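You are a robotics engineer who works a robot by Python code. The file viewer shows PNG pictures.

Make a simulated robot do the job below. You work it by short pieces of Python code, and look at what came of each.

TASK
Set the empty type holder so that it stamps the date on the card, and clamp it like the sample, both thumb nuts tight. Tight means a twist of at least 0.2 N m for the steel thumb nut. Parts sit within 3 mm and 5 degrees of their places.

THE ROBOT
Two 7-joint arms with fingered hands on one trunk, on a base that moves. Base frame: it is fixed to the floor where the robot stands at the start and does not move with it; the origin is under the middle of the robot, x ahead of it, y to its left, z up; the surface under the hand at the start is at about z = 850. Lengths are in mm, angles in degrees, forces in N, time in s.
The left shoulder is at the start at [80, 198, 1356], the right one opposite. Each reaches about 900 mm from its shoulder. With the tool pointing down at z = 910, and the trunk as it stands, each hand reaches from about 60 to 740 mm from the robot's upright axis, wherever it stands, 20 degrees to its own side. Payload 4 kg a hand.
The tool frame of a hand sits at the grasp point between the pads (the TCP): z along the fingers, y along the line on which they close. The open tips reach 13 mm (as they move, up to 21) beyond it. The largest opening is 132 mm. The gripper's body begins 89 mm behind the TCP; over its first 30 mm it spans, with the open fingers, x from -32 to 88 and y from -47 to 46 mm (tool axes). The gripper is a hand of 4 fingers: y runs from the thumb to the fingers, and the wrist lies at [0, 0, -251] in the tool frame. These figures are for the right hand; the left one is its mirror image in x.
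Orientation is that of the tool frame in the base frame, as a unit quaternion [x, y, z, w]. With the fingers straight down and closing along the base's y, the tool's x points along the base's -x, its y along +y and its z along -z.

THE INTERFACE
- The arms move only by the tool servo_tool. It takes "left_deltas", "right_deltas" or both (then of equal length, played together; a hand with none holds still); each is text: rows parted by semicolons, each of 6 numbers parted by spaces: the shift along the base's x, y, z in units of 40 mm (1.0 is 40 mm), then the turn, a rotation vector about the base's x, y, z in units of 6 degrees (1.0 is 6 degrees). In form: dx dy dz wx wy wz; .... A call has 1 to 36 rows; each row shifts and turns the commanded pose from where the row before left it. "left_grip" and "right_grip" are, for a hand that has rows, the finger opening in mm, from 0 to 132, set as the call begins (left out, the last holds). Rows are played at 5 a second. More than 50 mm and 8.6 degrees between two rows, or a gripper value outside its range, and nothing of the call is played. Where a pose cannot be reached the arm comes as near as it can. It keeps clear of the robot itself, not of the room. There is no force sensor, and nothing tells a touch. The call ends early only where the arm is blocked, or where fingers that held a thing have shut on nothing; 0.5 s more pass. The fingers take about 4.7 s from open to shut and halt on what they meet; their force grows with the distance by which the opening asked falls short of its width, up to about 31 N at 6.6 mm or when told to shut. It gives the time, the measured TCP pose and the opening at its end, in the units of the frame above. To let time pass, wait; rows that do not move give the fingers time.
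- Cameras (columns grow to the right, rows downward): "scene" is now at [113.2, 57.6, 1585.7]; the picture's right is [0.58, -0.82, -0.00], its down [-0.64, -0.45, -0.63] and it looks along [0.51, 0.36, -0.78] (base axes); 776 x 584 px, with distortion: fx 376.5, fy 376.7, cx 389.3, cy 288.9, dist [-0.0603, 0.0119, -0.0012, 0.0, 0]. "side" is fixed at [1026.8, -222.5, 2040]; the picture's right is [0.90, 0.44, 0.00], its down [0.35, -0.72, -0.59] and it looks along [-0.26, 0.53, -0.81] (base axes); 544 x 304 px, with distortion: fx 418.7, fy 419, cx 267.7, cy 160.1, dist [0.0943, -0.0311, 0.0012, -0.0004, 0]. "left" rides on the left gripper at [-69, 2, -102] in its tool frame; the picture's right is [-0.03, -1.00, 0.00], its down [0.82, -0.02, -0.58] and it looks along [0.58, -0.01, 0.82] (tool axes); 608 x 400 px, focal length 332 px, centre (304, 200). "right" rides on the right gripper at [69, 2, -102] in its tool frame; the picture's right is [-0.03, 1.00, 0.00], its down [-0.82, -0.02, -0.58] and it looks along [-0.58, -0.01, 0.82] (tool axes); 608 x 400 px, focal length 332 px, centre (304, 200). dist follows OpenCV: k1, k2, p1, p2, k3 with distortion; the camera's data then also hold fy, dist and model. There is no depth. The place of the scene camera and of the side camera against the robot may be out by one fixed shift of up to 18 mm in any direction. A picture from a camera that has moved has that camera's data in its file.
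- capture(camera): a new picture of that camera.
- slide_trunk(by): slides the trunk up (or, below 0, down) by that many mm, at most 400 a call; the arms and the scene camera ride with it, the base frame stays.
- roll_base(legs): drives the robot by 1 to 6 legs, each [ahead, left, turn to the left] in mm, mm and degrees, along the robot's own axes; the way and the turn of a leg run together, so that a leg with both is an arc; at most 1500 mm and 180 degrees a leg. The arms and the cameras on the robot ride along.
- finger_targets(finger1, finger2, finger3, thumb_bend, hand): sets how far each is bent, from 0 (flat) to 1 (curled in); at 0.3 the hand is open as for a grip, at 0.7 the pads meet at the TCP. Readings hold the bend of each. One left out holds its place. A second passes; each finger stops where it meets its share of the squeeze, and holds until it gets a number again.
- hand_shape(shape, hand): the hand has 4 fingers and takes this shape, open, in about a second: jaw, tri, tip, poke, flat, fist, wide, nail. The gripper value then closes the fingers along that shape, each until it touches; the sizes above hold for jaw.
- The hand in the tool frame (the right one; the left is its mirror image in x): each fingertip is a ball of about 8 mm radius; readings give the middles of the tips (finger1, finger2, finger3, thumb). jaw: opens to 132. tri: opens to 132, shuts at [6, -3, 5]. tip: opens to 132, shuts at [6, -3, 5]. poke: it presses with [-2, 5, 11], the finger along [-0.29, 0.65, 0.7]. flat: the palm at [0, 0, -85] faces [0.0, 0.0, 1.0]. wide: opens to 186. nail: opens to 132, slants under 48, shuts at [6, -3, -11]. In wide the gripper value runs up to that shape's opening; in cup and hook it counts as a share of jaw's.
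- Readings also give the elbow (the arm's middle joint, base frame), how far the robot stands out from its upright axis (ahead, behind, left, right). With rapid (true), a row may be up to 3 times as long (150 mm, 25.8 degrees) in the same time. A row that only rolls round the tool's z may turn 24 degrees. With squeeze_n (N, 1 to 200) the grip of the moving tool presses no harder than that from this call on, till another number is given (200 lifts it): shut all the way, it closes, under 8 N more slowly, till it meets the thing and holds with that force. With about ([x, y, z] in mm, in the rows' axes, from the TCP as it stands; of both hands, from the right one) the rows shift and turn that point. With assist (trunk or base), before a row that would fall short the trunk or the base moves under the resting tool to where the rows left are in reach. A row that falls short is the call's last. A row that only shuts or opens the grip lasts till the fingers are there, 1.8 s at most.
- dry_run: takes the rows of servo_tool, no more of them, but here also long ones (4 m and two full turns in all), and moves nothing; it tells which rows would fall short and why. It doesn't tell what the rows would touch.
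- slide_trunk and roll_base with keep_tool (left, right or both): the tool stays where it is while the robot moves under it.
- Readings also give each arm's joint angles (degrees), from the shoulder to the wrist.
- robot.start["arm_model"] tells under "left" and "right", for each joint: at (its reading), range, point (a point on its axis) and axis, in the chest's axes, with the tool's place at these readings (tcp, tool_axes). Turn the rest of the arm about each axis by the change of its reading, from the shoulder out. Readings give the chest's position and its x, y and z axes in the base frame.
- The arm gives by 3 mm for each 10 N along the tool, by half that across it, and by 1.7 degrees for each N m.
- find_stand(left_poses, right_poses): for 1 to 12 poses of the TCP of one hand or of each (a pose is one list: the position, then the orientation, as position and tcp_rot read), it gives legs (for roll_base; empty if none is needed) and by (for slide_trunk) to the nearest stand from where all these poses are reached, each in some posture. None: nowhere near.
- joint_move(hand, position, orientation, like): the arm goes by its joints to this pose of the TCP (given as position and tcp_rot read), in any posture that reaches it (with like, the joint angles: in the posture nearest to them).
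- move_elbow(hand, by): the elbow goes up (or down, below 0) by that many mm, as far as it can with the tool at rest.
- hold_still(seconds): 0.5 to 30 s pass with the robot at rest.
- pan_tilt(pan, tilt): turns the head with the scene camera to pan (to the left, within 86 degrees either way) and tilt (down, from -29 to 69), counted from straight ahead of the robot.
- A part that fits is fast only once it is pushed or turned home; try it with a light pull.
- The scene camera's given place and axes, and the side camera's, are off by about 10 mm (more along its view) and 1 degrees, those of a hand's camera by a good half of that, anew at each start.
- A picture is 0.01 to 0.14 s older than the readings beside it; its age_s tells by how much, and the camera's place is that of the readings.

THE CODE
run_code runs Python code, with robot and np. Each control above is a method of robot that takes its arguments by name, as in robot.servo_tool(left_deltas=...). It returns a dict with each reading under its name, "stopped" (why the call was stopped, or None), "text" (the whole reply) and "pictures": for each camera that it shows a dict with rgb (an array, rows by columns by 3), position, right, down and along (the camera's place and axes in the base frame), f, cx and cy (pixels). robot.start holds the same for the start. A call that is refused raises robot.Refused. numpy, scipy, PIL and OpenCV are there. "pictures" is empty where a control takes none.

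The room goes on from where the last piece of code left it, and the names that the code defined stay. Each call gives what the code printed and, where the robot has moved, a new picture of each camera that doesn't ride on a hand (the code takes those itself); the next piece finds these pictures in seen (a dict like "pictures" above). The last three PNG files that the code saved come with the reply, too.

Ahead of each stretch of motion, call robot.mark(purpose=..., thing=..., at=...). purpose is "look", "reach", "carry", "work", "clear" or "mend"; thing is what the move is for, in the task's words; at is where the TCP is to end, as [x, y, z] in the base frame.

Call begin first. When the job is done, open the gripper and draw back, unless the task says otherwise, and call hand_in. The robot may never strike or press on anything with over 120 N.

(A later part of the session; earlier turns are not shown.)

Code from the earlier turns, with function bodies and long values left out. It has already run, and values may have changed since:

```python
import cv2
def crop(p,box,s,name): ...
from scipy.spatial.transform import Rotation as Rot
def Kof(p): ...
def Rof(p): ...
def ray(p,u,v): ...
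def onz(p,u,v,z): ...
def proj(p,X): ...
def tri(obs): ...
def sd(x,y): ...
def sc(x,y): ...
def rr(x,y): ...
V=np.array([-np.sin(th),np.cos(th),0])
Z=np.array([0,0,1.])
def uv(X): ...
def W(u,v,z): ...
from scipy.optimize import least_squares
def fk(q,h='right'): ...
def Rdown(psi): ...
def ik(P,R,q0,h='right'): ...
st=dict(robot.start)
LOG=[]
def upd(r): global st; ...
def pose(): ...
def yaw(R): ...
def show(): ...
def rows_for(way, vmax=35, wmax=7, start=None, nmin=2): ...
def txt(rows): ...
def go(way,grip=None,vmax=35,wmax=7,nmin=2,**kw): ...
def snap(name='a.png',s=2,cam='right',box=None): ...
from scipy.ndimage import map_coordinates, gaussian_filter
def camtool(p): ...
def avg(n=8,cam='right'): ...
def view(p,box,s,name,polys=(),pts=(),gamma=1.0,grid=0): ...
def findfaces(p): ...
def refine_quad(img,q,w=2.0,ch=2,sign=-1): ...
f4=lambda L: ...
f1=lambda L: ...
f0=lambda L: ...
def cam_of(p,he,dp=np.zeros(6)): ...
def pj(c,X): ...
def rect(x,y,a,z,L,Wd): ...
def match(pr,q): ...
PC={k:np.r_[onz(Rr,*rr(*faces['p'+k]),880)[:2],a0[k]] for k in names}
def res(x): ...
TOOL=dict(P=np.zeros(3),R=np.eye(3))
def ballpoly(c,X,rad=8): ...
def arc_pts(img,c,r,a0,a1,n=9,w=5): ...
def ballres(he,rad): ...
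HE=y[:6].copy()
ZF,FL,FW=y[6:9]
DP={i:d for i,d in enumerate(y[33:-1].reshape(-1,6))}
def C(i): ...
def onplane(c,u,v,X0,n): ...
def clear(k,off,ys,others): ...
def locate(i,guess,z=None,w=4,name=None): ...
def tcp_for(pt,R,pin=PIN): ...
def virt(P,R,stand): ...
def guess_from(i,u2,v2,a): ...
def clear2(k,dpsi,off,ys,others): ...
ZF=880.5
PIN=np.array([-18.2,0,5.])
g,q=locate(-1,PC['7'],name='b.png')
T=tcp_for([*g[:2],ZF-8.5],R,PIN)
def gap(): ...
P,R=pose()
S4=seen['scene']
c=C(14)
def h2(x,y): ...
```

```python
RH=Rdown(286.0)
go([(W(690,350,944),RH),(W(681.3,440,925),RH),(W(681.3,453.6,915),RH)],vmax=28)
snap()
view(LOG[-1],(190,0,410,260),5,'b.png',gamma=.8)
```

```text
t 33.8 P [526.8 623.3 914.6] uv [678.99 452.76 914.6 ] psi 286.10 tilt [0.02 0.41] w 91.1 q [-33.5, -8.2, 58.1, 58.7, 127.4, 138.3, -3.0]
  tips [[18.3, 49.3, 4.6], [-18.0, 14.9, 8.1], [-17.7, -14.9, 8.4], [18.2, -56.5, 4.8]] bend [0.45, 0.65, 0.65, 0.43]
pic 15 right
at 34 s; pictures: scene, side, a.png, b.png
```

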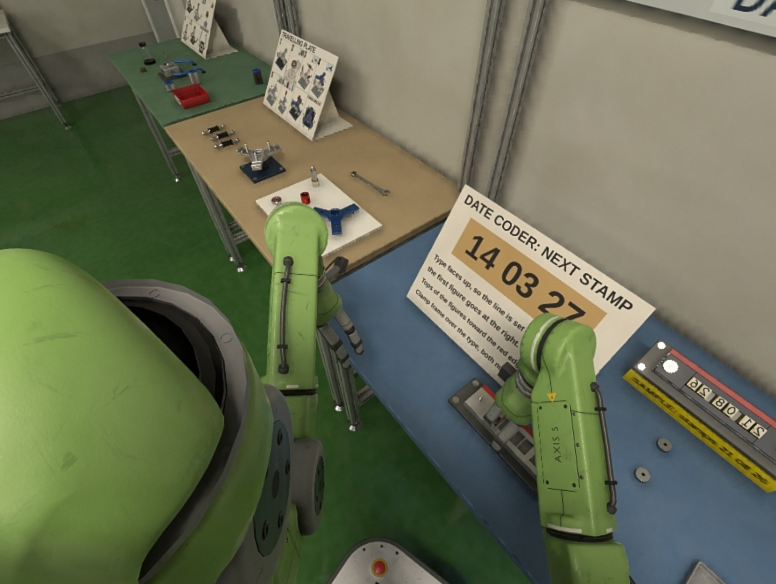

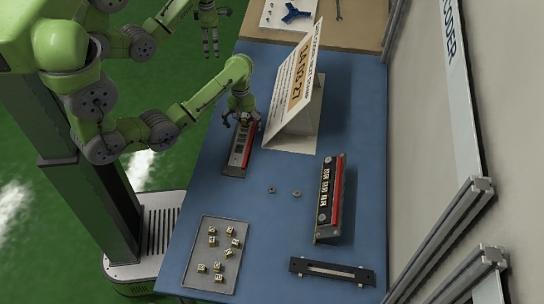

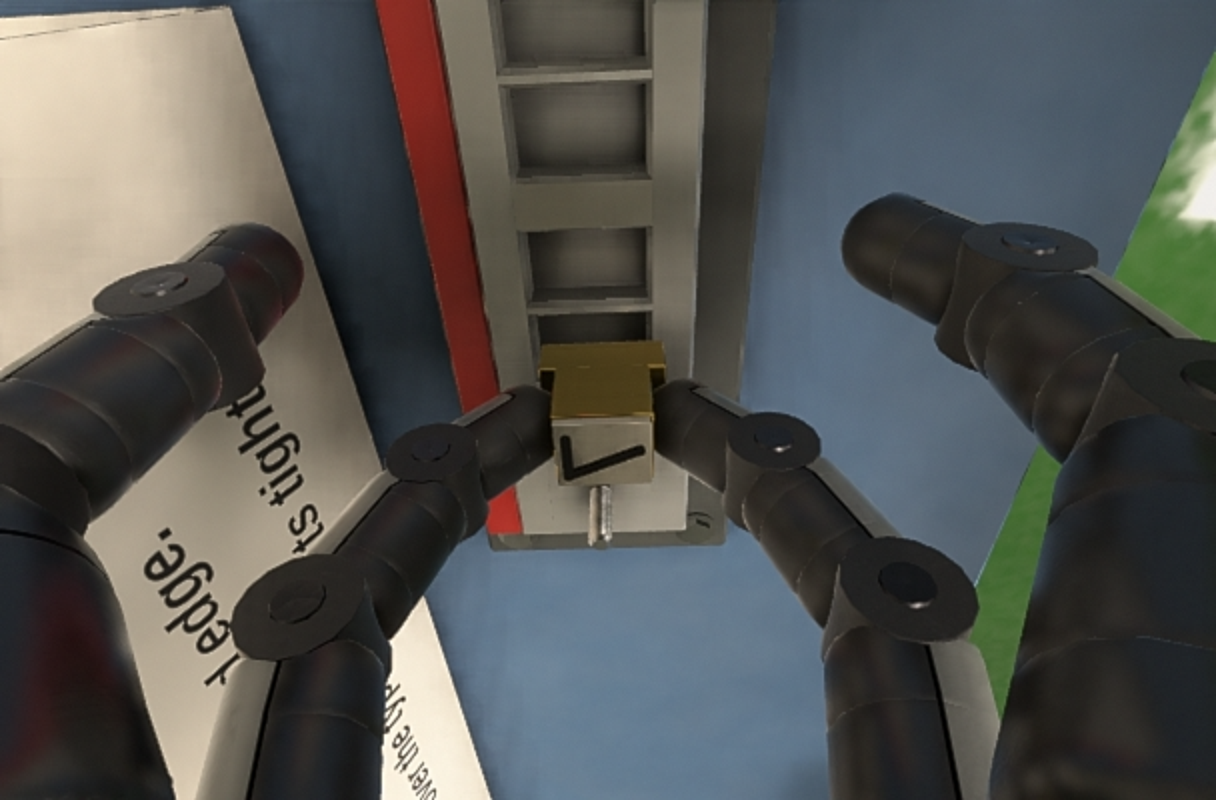

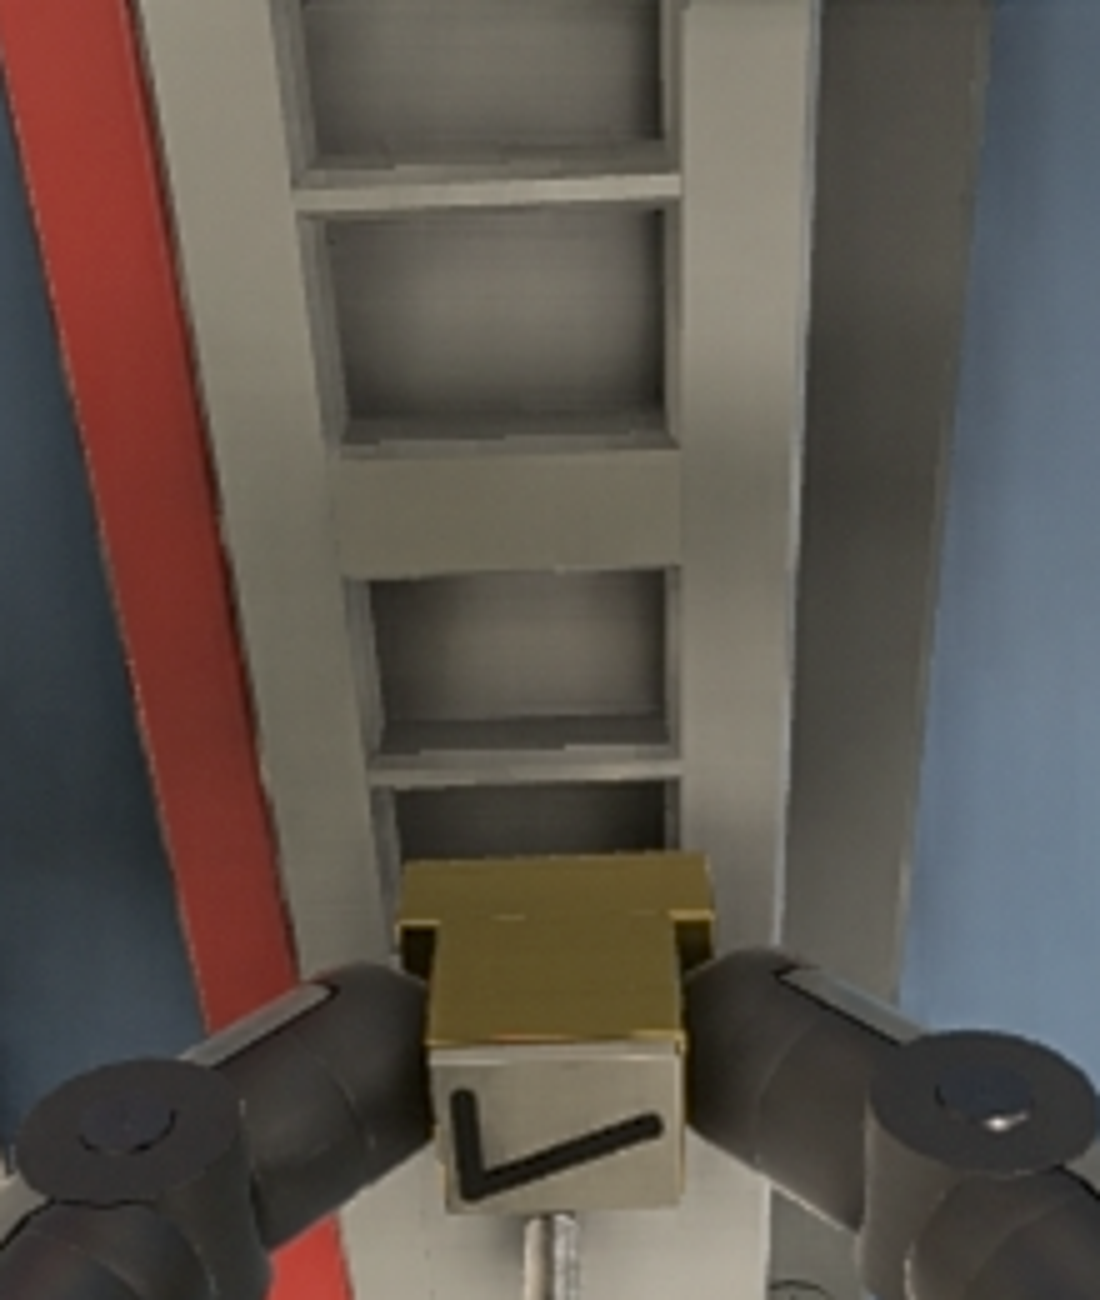

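```python
def cv(box,s,L): return np.array([(box[0]+x/s-.5,box[1]+y/s-.5) for x,y in L])
def hpt(h,n,side,end):  # n 0..5 from right to left; side +1 = red side; end +1 = left end
    u0,v0,a,z,L,Wd,p1,p2=h;dv=(n//2-1)*p2+(n%2-.5)*p1+end*Wd/2;du=side*L/2;a=np.radians(a)
    return W(u0+du*np.cos(a)-dv*np.sin(a),v0+du*np.sin(a)+dv*np.cos(a),z)
HO=[]
L15=cv((190,0),5,[(293,190),(681,175),(297,212),(681,197),(330,461),(681,448),(345,578),(681,565),(368,768),(681,758),(370,786),(681,775)])
for j,(n,e) in enumerate([(2,1),(3,-1),(3,1),(4,-1),(4,1),(5,-1)]): HO+=[(15,n,1,e,L15[2*j]),(15,n,-1,e,L15[2*j+1])]
L14=cv((310,230),7,[(456,566),(694,570),(434,660),(665,663),(431,670),(662,673),(408,753),(635,757),(395,799),(617,804),(376,871),(592,877),(372,884),(588,889),(357,950),(564,956),(343,993),(547,997),(328,1050),(527,1053),(324,1063),(523,1066),(309,1120),(500,1123)])
for j in range(12): HO+=[(14,j//2,1,2*(j%2)-1,L14[2*j]),(14,j//2,-1,2*(j%2)-1,L14[2*j+1])]
def hres(x):
    dp={14:x[8:14],15:x[14:20]};cs={i:cam_of(LOG[i],HE,dp[i]) for i in dp}
    return np.r_[np.concatenate([(pj(cs[i],hpt(x[:8],n,s_,e))[0]-q)/.5 for i,n,s_,e,q in HO]),x[8:]/np.tile([.8,.8,.7,.15,.15,.15],2)]
s=least_squares(hres,np.r_[681,414,0,875,28,19,20.7,48,np.zeros(12)]);HM=s.x[:8].copy();print(s.x,np.sqrt((s.fun**2).mean())*.5)
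DP[14],DP[15]=s.x[8:14],s.x[14:20]
# piece model, origin at the middle of the face; axes as the tool's for an end grip (x toward the camera, z down)
def ppts(d):
    BL,BW,FLn,FWd,H,HS,HT=d
    return np.array([[FWd/2,-FLn/2,H],[FWd/2,FLn/2,H],[FWd/2,-FLn/2,HS],[FWd/2,FLn/2,HS],[BW/2,-BL/2,HS],[BW/2,BL/2,HS],[BW/2,-BL/2,HT],[BW/2,BL/2,HT],[FW/2,-FL/2,0],[FW/2,FL/2,0],[-FW/2,FL/2,0],[-FW/2,-FL/2,0],[-FWd/2,FLn/2,HS]])
o6=cv((210,60),7,[(383,213),(866,195),(366,277),(877,262),(428,277),(806,262),(403,390),(824,382),(412,415),(820,402),(822,706),(440,718),(872,541)])
o12=cv((210,140),7,[(428,232),(851,217),(416,321),(861,303),(475,321),(806,305),(459,487),(820,472),(468,510),(815,500),(815,713),(490,724)])
CT=cam_of(TOOL,HE)
def pres(x):
    o=[]
    for ob,p in((o6,x[7:13]),(o12,x[13:19])):
        X=Rot.from_rotvec(np.radians(p[3:])).apply(ppts(x[:7]))+p[:3];o+=[((pj(CT,X)[:len(ob)]-ob)/.4).ravel(),p[3:5]/.3]
    return np.concatenate(o+[[(x[1]-x[3])/.2]])
s=least_squares(pres,np.r_[19,16,26,16,28,18,1,18,0,0,0,0,0,-18,0,-3,0,0,0]);PD=s.x[:7].copy();print(s.x,np.sqrt((s.fun**2).mean())*.4)
# edge-based pose of a held piece
EDG=[(0,1),(0,2),(1,3),(4,6),(5,7),(8,9),(9,10),(10,11),(11,8)]
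def edge_fit(img,segs,x0,prior,w=2.5,its=3,n=10):
    a=img.astype(float);x=np.array(x0,float);x0=np.array(x0,float)
    for it in range(its):
        Sg=segs(x);M=[]
        for j,(A,B) in enumerate(Sg):
            d=(B-A)/np.linalg.norm(B-A);nn=np.array([d[1],-d[0]]);ss=np.arange(-w,w+.01,.25)
            for t in np.linspace(.15,.85,max(3,min(n,int(np.linalg.norm(B-A)/3)))):
                o=A+t*(B-A)
                if not(3<o[0]<604 and 3<o[1]<396): continue
                f=lambda s:np.array([np.mean([map_coordinates(a[...,ch],[o[1]+k*d[1]+s*nn[1],o[0]+k*d[0]+s*nn[0]],order=1) for k in(-1,0,1)],0) for ch in range(3)])
                g=np.linalg.norm(f(ss+.5)-f(ss-.5),axis=0);k=g.argmax();m=(abs(ss-ss[k])<=.75)&(g>.5*g[k])
                if g[k]>7: M.append((j,o+nn*(ss[m]*g[m]).sum()/g[m].sum()))
        J=np.array([m[0] for m in M]);Q=np.array([m[1] for m in M])
        def rs(y):
            Sg=np.array(segs(y));d=Sg[J,1]-Sg[J,0];d/=np.linalg.norm(d,axis=1)[:,None];e=Q-Sg[J,0]
            return np.r_[(e[:,0]*d[:,1]-e[:,1]*d[:,0])/.5,(y-x0)/prior]
        s=least_squares(rs,x,loss='soft_l1');x=s.x;w=max(1.5,w*.6)
    return x,np.median(abs(s.fun[:len(M)]))*.5,Q
def pseg(p):
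    q=pj(CT,Rot.from_rotvec(np.radians(p[3:])).apply(ppts(PD))+p[:3]);return [(q[i],q[j]) for i,j in EDG]
H12,e,Q=edge_fit(LOG[12]['rgb'],pseg,s.x[13:19],np.array([2,2,2,4,4,4.]));print('12',H12,e)
HP,e,Q=edge_fit(avg(4),pseg,H12,np.array([2,2,2,4,4,4.]));print('15',HP,e)
def hpolys(c): return [pj(c,[hpt(HM,n,*se) for se in[(1,1),(1,-1),(-1,-1),(-1,1)]]) for n in range(6)]
view(LOG[15],(190,0,410,260),5,'b.png',gamma=.8,polys=pseg(HP)+hpolys(C(15)))
```

```text
[682.06 412.6    0.35 877.74  28.55  18.18  19.87  48.04   0.09   0.15   0.44   0.16   0.02  -0.19  -0.09  -0.15  -0.44  -0.    -0.03   0.16] 0.32216209153860803
[ 19.28  15.59  26.28  15.6   28.51  18.28   2.15  15.95   0.44   0.83  -0.1   -0.04   0.25 -19.19   0.09  -1.68   0.23  -0.01  -0.19] 0.27318312111050663
12 [-18.78   0.28  -2.35   0.94   0.22  -0.31] 0.2323001542391001
15 [-18.34   0.12  -2.7    0.6    0.42  -0.69] 0.24602110625463958
at 34 s; pictures: b.png
```

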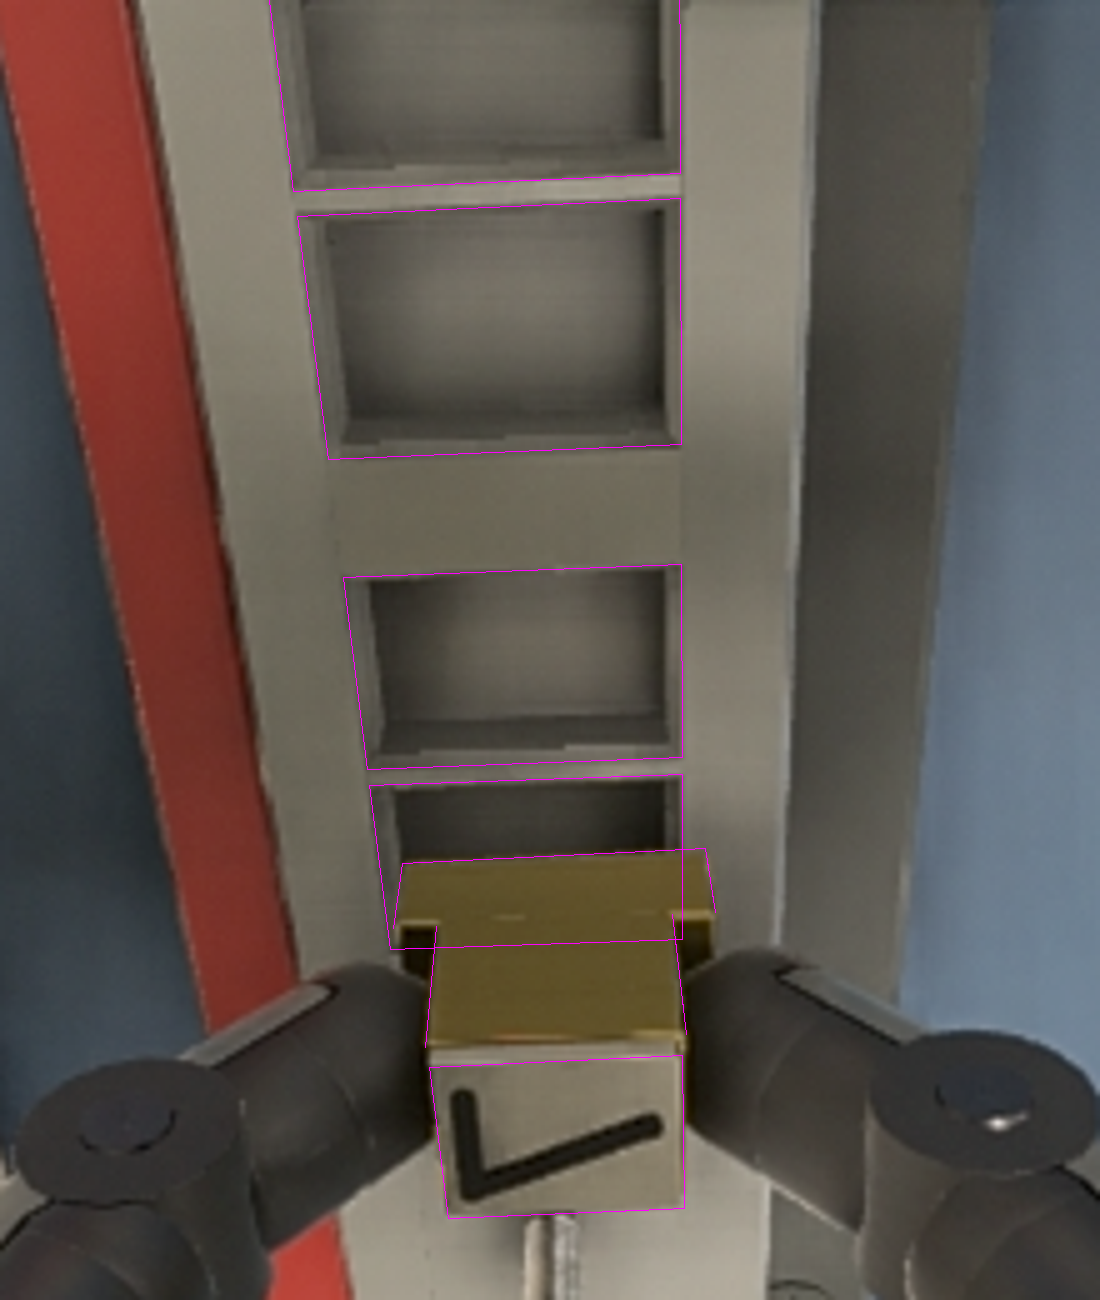

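```python
def cpose(dp):
    P,R=pose();return P+dp[:3],Rot.from_rotvec(np.radians(dp[3:])).as_matrix()@R
def go(way,grip=None,vmax=35,wmax=7,nmin=2,start=None,**kw):
    rows=rows_for(way,vmax,wmax,start=start,nmin=nmin)
    if grip is not None: kw['right_grip']=grip
    r=upd(robot.servo_tool(right_deltas=txt(rows),**kw));show();return r
def pocket(n): return hpt(HM,n,0,0)
def place_pose(n,HP,h,side=False):
    Rp=Rot.from_rotvec(np.radians(HP[3:])).as_matrix()
    R=Rdown((196.1 if side else 286.1)+HM[2])@Rp.T;b=Rp@np.array([0,0,PD[4]])+HP[:3]
    return pocket(n)+h*Z-R@b,R
def hsegs(p,edges):
    def f(dp):
        c=cam_of(p,HE,dp);return [pj(c,[hpt(HM,*a),hpt(HM,*b)]) for a,b in edges]
    return f
def hedges(ns):
    E=[]
    for n in ns: E+=[((n,1,-1),(n,-1,-1)),((n,1,1),(n,-1,1)),((n,1,1),(n,1,-1)),((n,-1,1),(n,-1,-1))]
    return E
def rel(n,HP,dp):
    P,R=cpose(dp);Rp=Rot.from_rotvec(np.radians(HP[3:])).as_matrix();b=P+R@(Rp@np.array([0,0,PD[4]])+HP[:3])
    print('foot - pocket (u,v,z)',uv(b-pocket(n)),'yaw %.2f'%(yaw(R@Rp)-286.1-HM[2]),'tilt',np.degrees((R@Rp)[:2,2]))
rel(5,HP,DP[15])
go([place_pose(5,HP,2.5)],vmax=6,start=cpose(DP[15]))
p=snap();rel(5,HP,np.zeros(6))
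view(p,(190,0,410,260),5,'b.png',gamma=.8,polys=hpolys(C(-1)))
```

```text
foot - pocket (u,v,z) [-2.64  0.38 10.73] yaw 0.50 tilt [0.75 0.18]
t 34.8 P [532.4 624.2 905.7] uv [684.62 452.08 905.7 ] psi 285.85 tilt [-0.64 -0.09] w 91.1 q [-32.8, -6.8, 56.4, 57.8, 128.5, 137.4, -2.4]
  tips [[18.3, 49.3, 4.6], [-18.0, 14.9, 8.1], [-17.7, -14.9, 8.4], [18.2, -56.5, 4.8]] bend [0.45, 0.65, 0.65, 0.43]
pic 16 right
foot - pocket (u,v,z) [ 2.88 -0.33  2.18] yaw 0.09 tilt [ 0.05 -0.33]
at 35 s; pictures: scene, side, a.png, b.png
```

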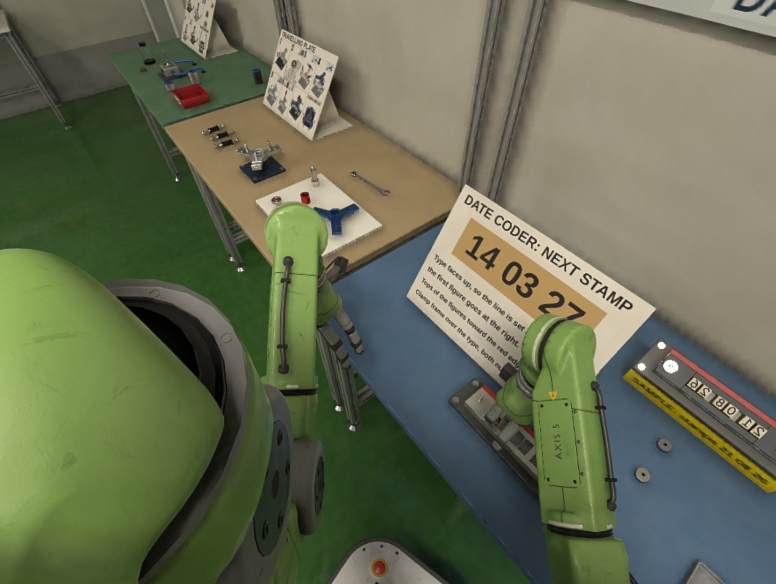

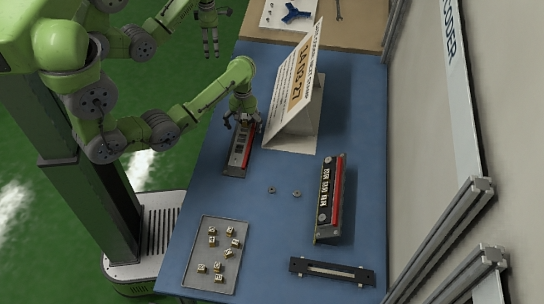

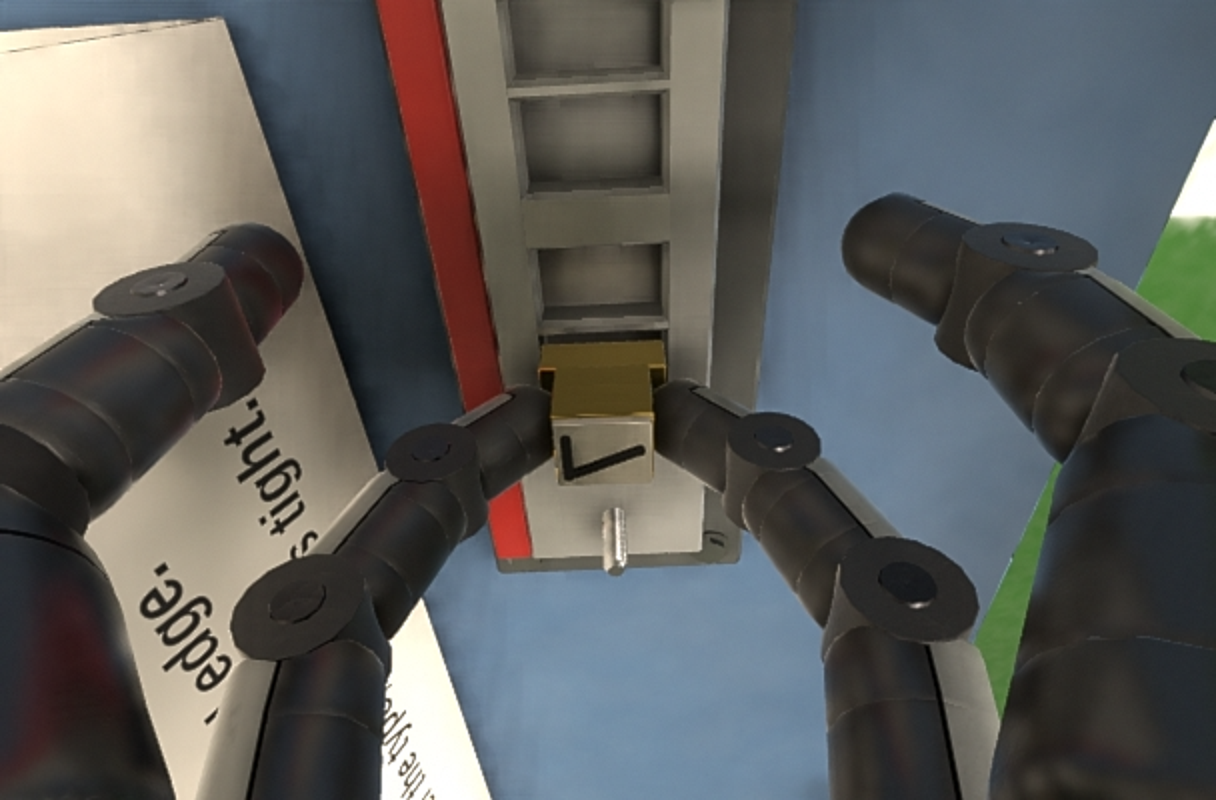

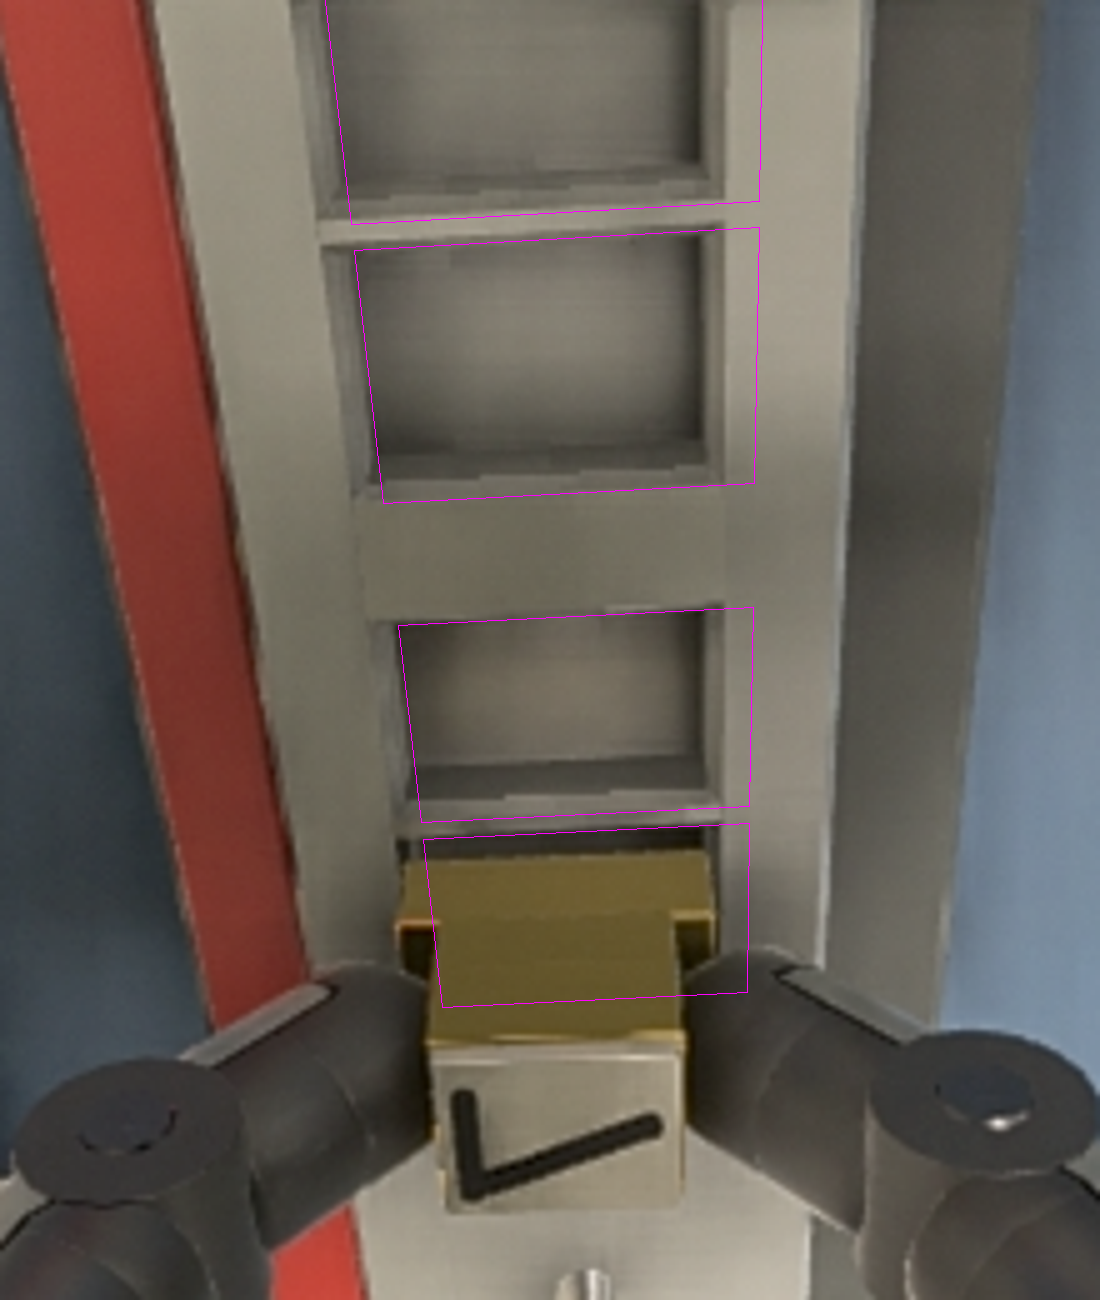

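```python
c=C(15)
def hloc(X):
    d=uv(X)-np.array([HM[0],HM[1],0]);a=np.radians(HM[2]);return np.array([d[0]*np.cos(a)+d[1]*np.sin(a),-d[0]*np.sin(a)+d[1]*np.cos(a),d[2]])
def HW(du,dv,z):
    a=np.radians(HM[2]);return W(HM[0]+du*np.cos(a)-dv*np.sin(a),HM[1]+du*np.sin(a)+dv*np.cos(a),z)
def ortho(c,z,ur,vr,res=.2):
    us=np.arange(ur[1],ur[0],-res);vs=np.arange(vr[0],vr[1],res);uu,vv=np.meshgrid(us,vs)
    o=HW(0,0,z);X=o+uu.reshape(-1,1)*(HW(1,0,z)-o)+vv.reshape(-1,1)*(HW(0,1,z)-o);q=pj(c,X).astype(np.float32)
    return cv2.remap(np.array(c['rgb'],np.float32),q[:,0].reshape(uu.shape),q[:,1].reshape(uu.shape),cv2.INTER_CUBIC),us,vs
o,us,vs=ortho(c,HM[3],(-30,40),(0,45),.1);pr=o.mean(0);red=pr[:,0]-pr[:,1];m=np.where(red>red.max()/2)[0];print('red',us[m[0]],us[m[-1]]);gq=np.abs(np.gradient(pr[:,0]));k=np.where(us<-17)[0];print('front',us[k[gq[k].argmax()]])
RO,RI,FE=us[m[0]],us[m[-1]],us[k[gq[k].argmax()]]
def pv(n,e): return (n//2-1)*HM[7]+(n%2-.5)*HM[6]+e*HM[5]/2
def hreg(i,n,P0=None,name='b.png',extra=(),zs=.5):
    i=i%len(LOG);p=LOG[i];z=HM[3];v1=pv(n,-1);E=[]
    for u_ in (RO,RI,FE):
        for a in (-60,-40,-20): E.append((HW(u_,max(v1+a,-122),z),HW(u_,max(v1+a,-122)+20,z)))
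    for m in range(max(0,n-3),n+1):
        E.append((HW(-13,pv(m,-1),z),HW(13,pv(m,-1),z)))
        if m<n and m%2==0: E.append((HW(-13,pv(m,1),z),HW(13,pv(m,1),z)))
    E=np.array(E+list(extra));segs=lambda dp:pj(cam_of(p,HE,dp),E.reshape(-1,3)).reshape(-1,2,2)
    a=gaussian_filter(p['rgb'].astype(float),(.8,.8,0));G=np.sqrt((np.gradient(a,axis=0)**2+np.gradient(a,axis=1)**2).sum(2))**.5
    d0=np.zeros(6)
    if P0 is not None: d0[:3]=P0-p['P']
    t=np.linspace(.1,.9,8)[None,:,None];best=(-1,0)
    for du in np.arange(-3.6,3.7,.3):
        for dv in np.arange(-3.6,3.7,.3):
            dp=d0+np.r_[W(du,dv,0),0,0,0];Sg=segs(dp);q=(Sg[:,:1]*(1-t)+Sg[:,1:]*t).reshape(-1,2)
            sc_=map_coordinates(G,[q[:,1],q[:,0]],order=1).sum()
            if sc_>best[0]: best=(sc_,dp)
    dp,e,Q=edge_fit(p['rgb'],segs,best[1],np.array([1.5,1.5,zs,.1,.1,.2]),w=1.5,its=2);DP[i]=dp;print('dp',dp,'med %.2f'%e)
    if name: view(p,(190,0,410,260),4,name,gamma=.8,polys=list(segs(dp))+pseg(HP))
    return dp
print(DP[15]);d15=DP[15].copy();hreg(15,5,P0=LOG[15]['P']+d15[:3],name=None);DP[15]=d15
dp=hreg(16,5,P0=place_pose(5,HP,2.5)[0]);rel(5,HP,dp)
print('stud',[(hloc(X),e) for X,e in [tri([(C(15),*h2(601,542)),(C(16),*h2(615,570))])]],hloc(onz(C(16),*h2(613,514),HM[3])))
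print('floor',[hloc(onplane(C(16),*cv((190,0),5,[(560,762)])[0],HW(0,pv(4,1)-.8,0),V))])
```

```text
red 33.79999999999991 24.299999999999777
front -24.00000000000091
[-0.09 -0.15 -0.44 -0.   -0.03  0.16]
dp [-0.03  0.06 -0.93 -0.18 -0.01  0.15] med 0.25
dp [-2.34 -0.37  0.3  -0.14 -0.    0.03] med 0.25
foot - pocket (u,v,z) [ 0.5  -0.09  2.44] yaw 0.11 tilt [ 0.05 -0.47]
stud [(array([  0.23, 105.41, 896.15]), [0.12, 0.12])] [  0.43 104.86 877.74]
floor [array([ -0.31,  46.4 , 869.98])]
at 35 s; pictures: b.png
```

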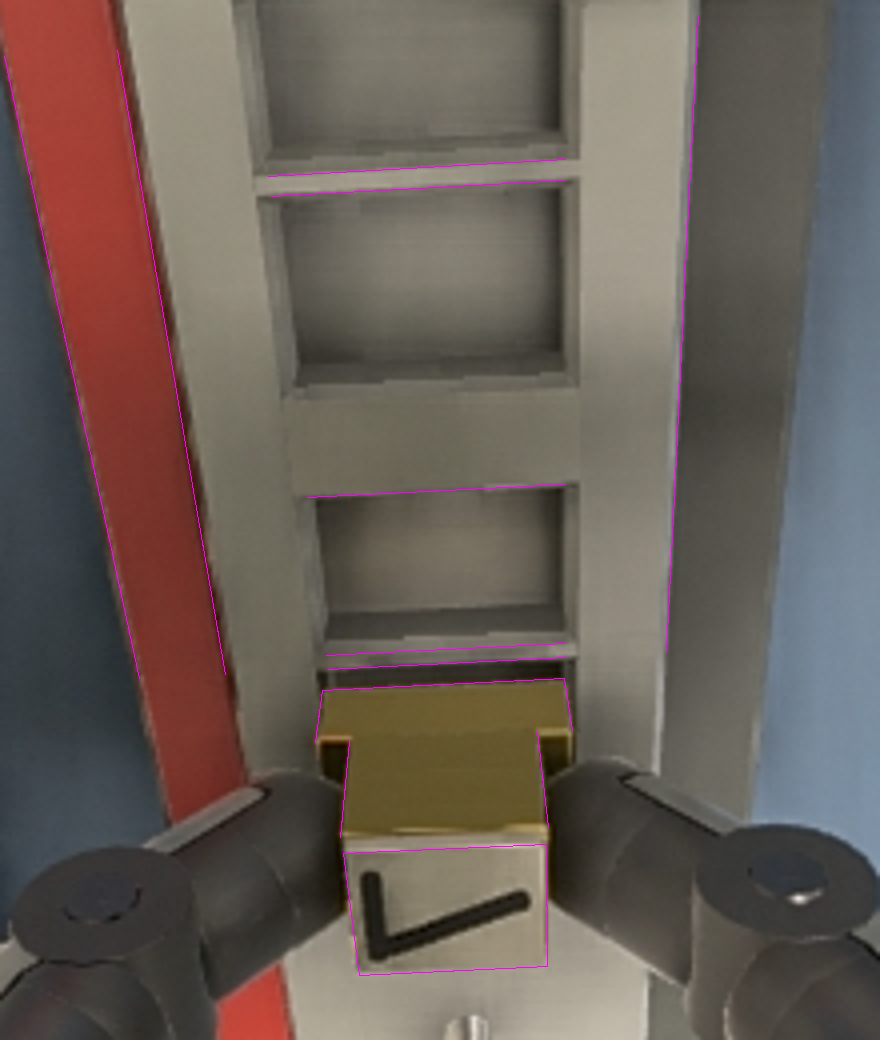

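```python
tg=place_pose(5,HP,-7.3)
go([place_pose(5,HP,1),tg],vmax=3.5,start=cpose(dp))
p=snap();HP2,e,Q=edge_fit(p['rgb'],pseg,HP,np.array([2,2,2,4,4,4.]));print(HP2,e)
dp=hreg(-1,5,P0=tg[0]);rel(5,HP,dp)
```

```text
t 35.8 P [531.  624.4 896.6] uv [683.33 452.66 896.6 ] psi 285.27 tilt [-0.62  0.33] w 91.1 q [-32.7, -6.6, 54.3, 58.8, 130.2, 135.2, -0.4]
  tips [[18.3, 49.3, 4.6], [-18.0, 14.9, 8.1], [-17.7, -14.9, 8.4], [18.2, -56.5, 4.8]] bend [0.45, 0.65, 0.65, 0.43]
pic 17 right
[-17.33   0.28  -3.19   2.11   0.06   0.69] 0.34038411056998136
dp [-0.96 -0.64  0.04 -0.32 -0.02  0.13] med 0.25
foot - pocket (u,v,z) [ 0.67 -0.06 -6.85] yaw -0.35 tilt [ 0.1  -0.24]
at 36 s; pictures: scene, side, a.png, b.png
```

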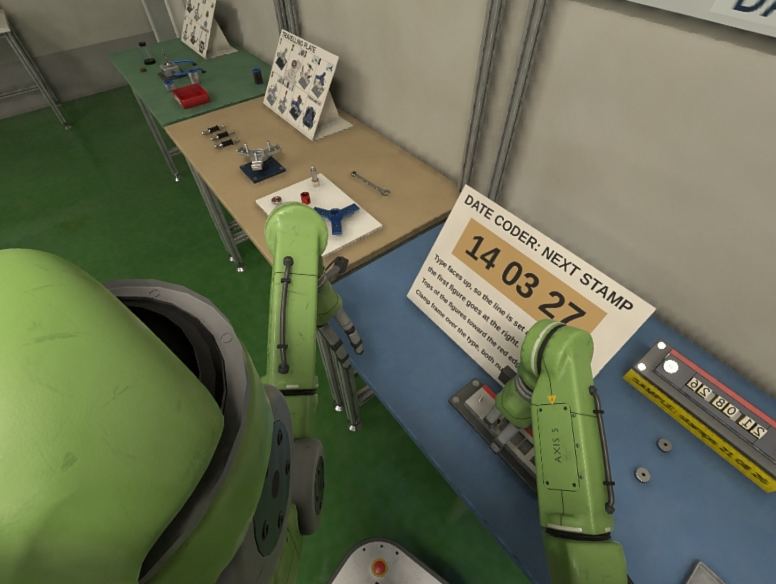

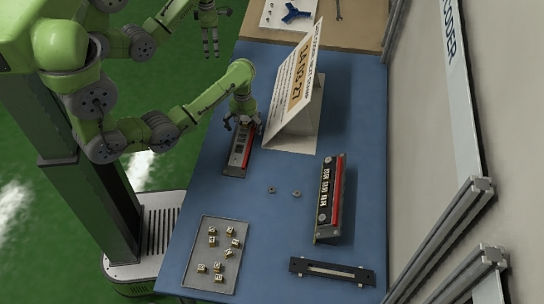

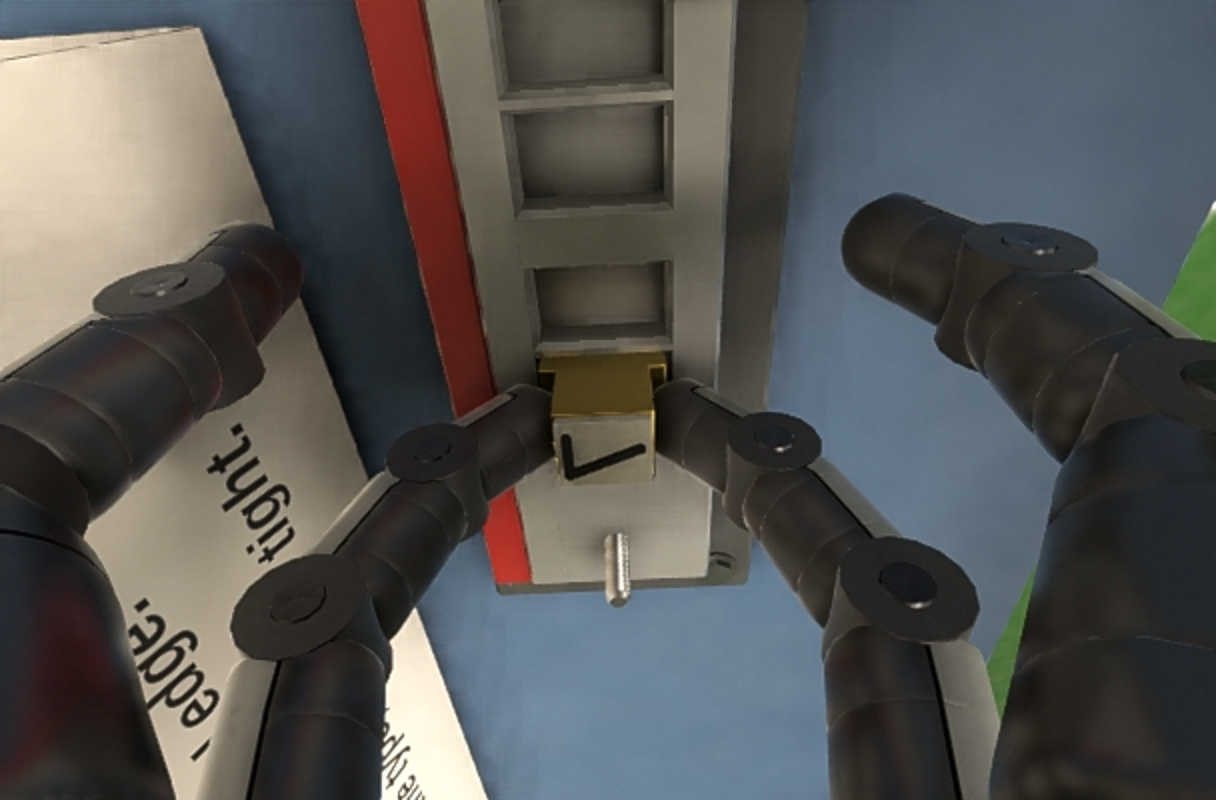

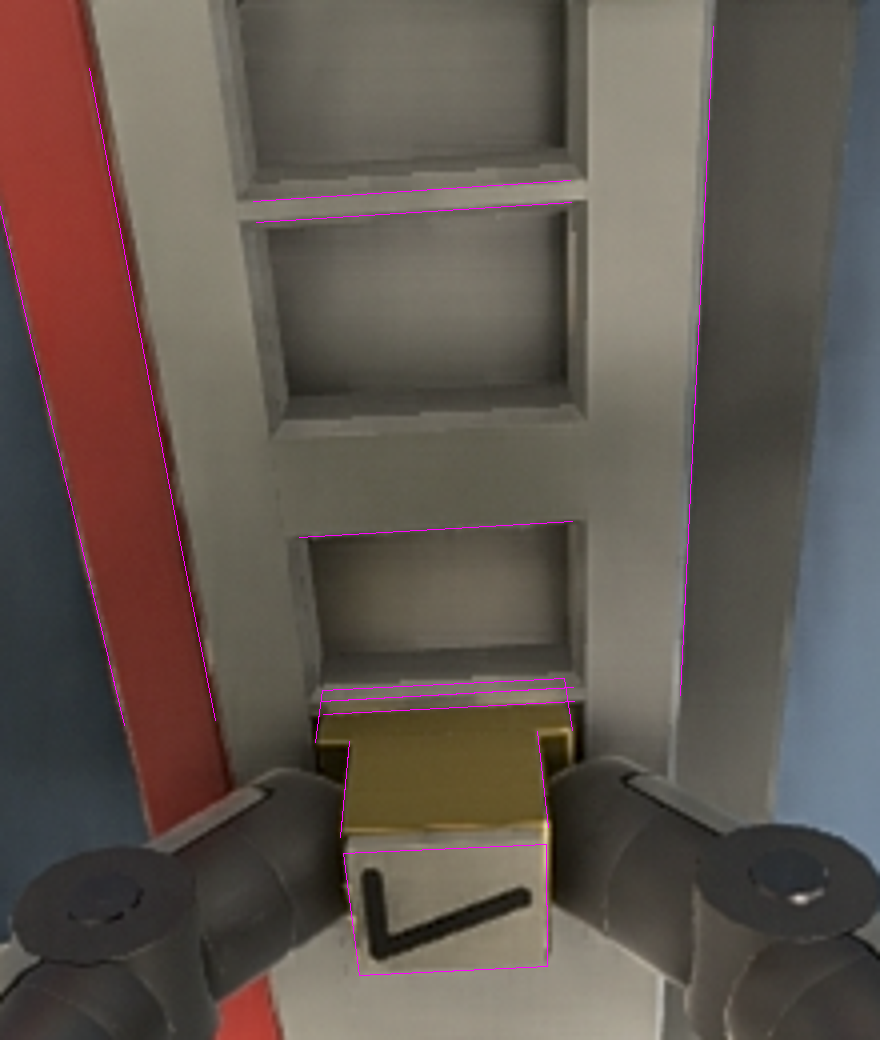

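```python
g2,q=locate(13,PC['2'],name='a.png')
left=set('2304168 5'.replace(' ',''));ys=np.array([-82,-74,-66,-57,-49,-40,-30,16,20,23,40,49,57,66,74,82]);print(ys)
for k,dpsi in [('2',-90),('3',-90),('4',180),('0',-90),('1',-90)]:
    print(k,dpsi,'used',clear2(k,dpsi,0,[-23,-21,-19,19,21,23],left),'idle',clear2(k,dpsi,36,ys,left));left.discard(k)
print([ (o,clear2('0',-90,o,[-21,-20,-19,-18],set('568'))) for o in (0,2,3,4)])
```

```text
loc [706.38 190.22  52.12] d [ 0.03  1.46 -0.69] rms 0.87 free z [705.09 184.96  52.21 888.26]
[-82 -74 -66 -57 -49 -40 -30  16  20  23  40  49  57  66  74  82]
2 -90 used [ 3.  5.  6. 15. 14. 13.] idle [58. 52. 47. 42. 38. 36. 35. 14. 11.  9. -5. -3.  1.  5. 11.  8.]
3 -90 used [13. 13. 13. 40. 41. 43.] idle [14.  7. -1. -8. -8. -8. -0. 17. 21. 24. 41. 50. 57. 66. 74. 82.]
4 180 used [21. 20. 20. 20. 21. 22.] idle [61. 53. 45. 36. 28. 19. 10.  1.  5.  8. 25. 27. 25. 24. 26. 29.]
0 -90 used [-3. -1.  0. 34. 35. 37.] idle [49. 43. 35. 26. 18.  9. -1. 15. 19. 21. 38. 40. 32. 23. 15.  7.]
1 -90 used [41. 43. 45. 82. 84. 86.] idle [ 3.  2.  4. 11. 18. 27. 36. 82. 86. 88. 99. 99. 99. 99. 99. 99.]
[(0, array([-1., -1.,  0.,  1.])), (2, array([-0.,  1.,  1.,  2.])), (3, array([1., 1., 2., 3.])), (4, array([1., 2., 3., 3.]))]
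at 36 s; pictures: a.png
```

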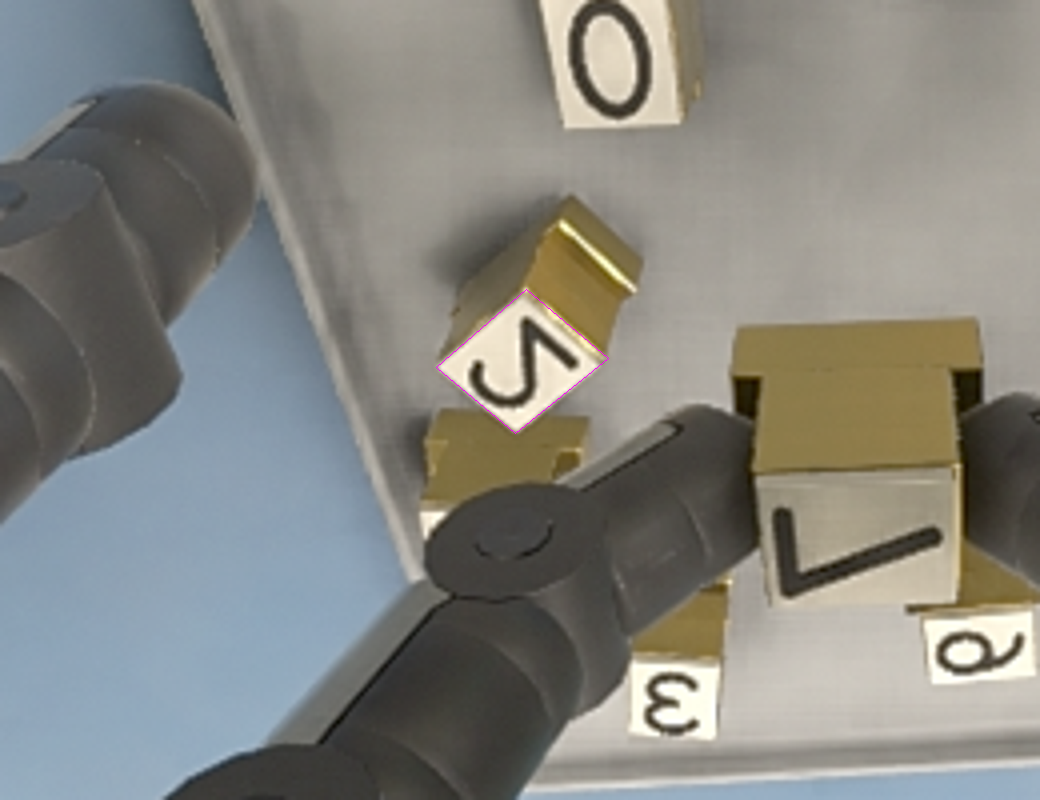

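```python
EST=cpose(dp)
def rpose(): return np.array(st['right_position'],float),Rot.from_quat(st['right_tcp_rot']).as_matrix()
def pose(): return EST[0].copy(),EST[1].copy()
def show():
    P,R=rpose();print('t',st['clock'],'uv',uv(P),'read-est',uv(P-EST[0]),np.degrees(Rot.from_matrix(R@EST[1].T).as_rotvec()),'psi %.1f'%yaw(R),'q',st['right_joint angles'])
    print('  tips',st['right_fingertips'])
def go(way,grip=None,vmax=35,wmax=7.5,nmin=2,**kw):
    global EST
    rows=rows_for(way,vmax,wmax,nmin=nmin)
    if grip is not None: kw['right_grip']=grip
    if len(rows)>6:
        t=robot.dry_run(right_deltas=txt(rows))['text']
        if 'every row is in reach' not in t: raise RuntimeError(t)
    r=upd(robot.servo_tool(right_deltas=txt(rows),**kw));EST=(np.array(way[-1][0],float),way[-1][1]);show()
    if r.get('stopped') or np.linalg.norm(rpose()[0]-EST[0])>7: raise RuntimeError(r['text'])
    return r
def adopt(dp):
    global EST
    EST=cpose(dp)
def fingers(**kw): r=upd(robot.finger_targets(hand='right',**kw));show();return r
def grasp_pose(g,dpsi=-90,off=0,depth=9):
    R=Rdown(g[2]+dpsi);return tcp_for([*g[:2],ZF-depth],R,PIN)+R[:,0]*off,R
P,R=pose()
robot.mark(purpose='clear',thing='type 7',at=(P+28*Z).tolist())
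fingers(finger2=.615,finger3=.615,finger1=.3)
snap('c.png')
T,RT=grasp_pose(PC['2'])
robot.mark(purpose='reach',thing='type 2',at=T.tolist())
go([(P+26*Z,R),(P+40*Z-25*V,R),(T+50*Z+30*V,RT),(T+27*Z,RT)],vmax=33)
snap();g,q=locate(-1,PC['2'],name='b.png',w=5)
```

```text
t 37.1 uv [683.96 451.95 896.5 ] read-est [ 1.73 -0.35 -0.14] [ 0.34 -0.14 -0.2 ] psi 285.2 q [-32.7, -6.6, 54.3, 58.8, 130.2, 135.0, -0.3]
  tips [[18.6, 69.3, 6.3], [-18.5, 23.0, 4.6], [-18.1, -22.2, 5.8], [18.2, -56.5, 4.8]]
pic 18 right
STOPPED: stopped in row 11 (right hand): the arm was blocked (arm near the robot's body); the commanded pose is now the measured one
t 39.9 uv [717.08 197.8  929.2 ] read-est [-24.79 226.92  25.7 ] [  0.77   1.2  -17.31] psi 305.5 q [4.0, -40.3, 79.5, 70.6, 125.4, 142.6, -62.7]
  tips [[18.3, 73.7, 5.1], [-18.5, 23.0, 4.6], [-17.5, -22.6, 4.8], [18.2, -56.5, 4.8]]
Traceback (most recent call last):
  File "code30", line 30, in <module>
    go([(P+26*Z,R),(P+40*Z-25*V,R),(T+50*Z+30*V,RT),(T+27*Z,RT)],vmax=33)
    ~~^^^^^^^^^^^^^^^^^^^^^^^^^^^^^^^^^^^^^^^^^^^^^^^^^^^^^^^^^^^^^^^^^^^
  File "code30", line 16, in go
    if r.get('stopped') or np.linalg.norm(rpose()[0]-EST[0])>7: raise RuntimeError(r['text'])
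                                                                ^^^^^^^^^^^^^^^^^^^^^^^^^^^^^
RuntimeError: clock: 39.9
left_position: [262.6, 876.6, 987.9]
left_tcp_rot: [-0.278, 0.961, 0.0, 0.001]
left_gripper_width: 132.0
left_shape: jaw
left_bend: [0.3, 0.3, 0.3, 0.3]
left_fingertips: [[-17.7, 74.6, 4.9], [17.7, 74.3, 5.2], [17.8, -73.6, 4.8], [-17.6, -74.5, 5.2]]
left_joint angles: [36.3, -38.7, 88.5, 66.9, 69.5, -158.9, 123.2]
left_elbow: [156.3, 603.8, 1133.7]
right_position: [634.1, 388.9, 929.2]
right_tcp_rot: [0.889, -0.458, -0.012, -0.003]
right_gripper_width: 116.5
right_shape: fingers
right_bend: [0.3, 0.61, 0.61, 0.43]
right_fingertips: [[18.3, 73.7, 5.1], [-18.5, 23.0, 4.6], [-17.5, -22.6, 4.8], [18.2, -56.5, 4.8]]
right_joint angles: [4.0, -40.3, 79.5, 70.6, 125.4, 142.6, -62.7]
right_elbow: [374.6, 241.0, 1113.8]
right joints allow a turn about the tool's z of: [250.0, -110.0]
trunk travel left (down, up): [-756.0, 84.0]
robot x, y, heading: [180.9, 350.3, 32.3]
stands out: [481.0, 275.0, 480.0, 312.0]
chest position: [178.6, 354.4, 1345.0]
chest axes: [[0.8439, 0.5365, -0.0013], [-0.5365, 0.8439, -0.0008], [0.0007, 0.0013, 1.0]]
head pan, tilt: [35.2, 50.9]
stopped in row 11 (right hand): the arm was blocked (arm near the robot's body); the commanded pose is now the measured one
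at 40 s; pictures: scene, side, c.png
```

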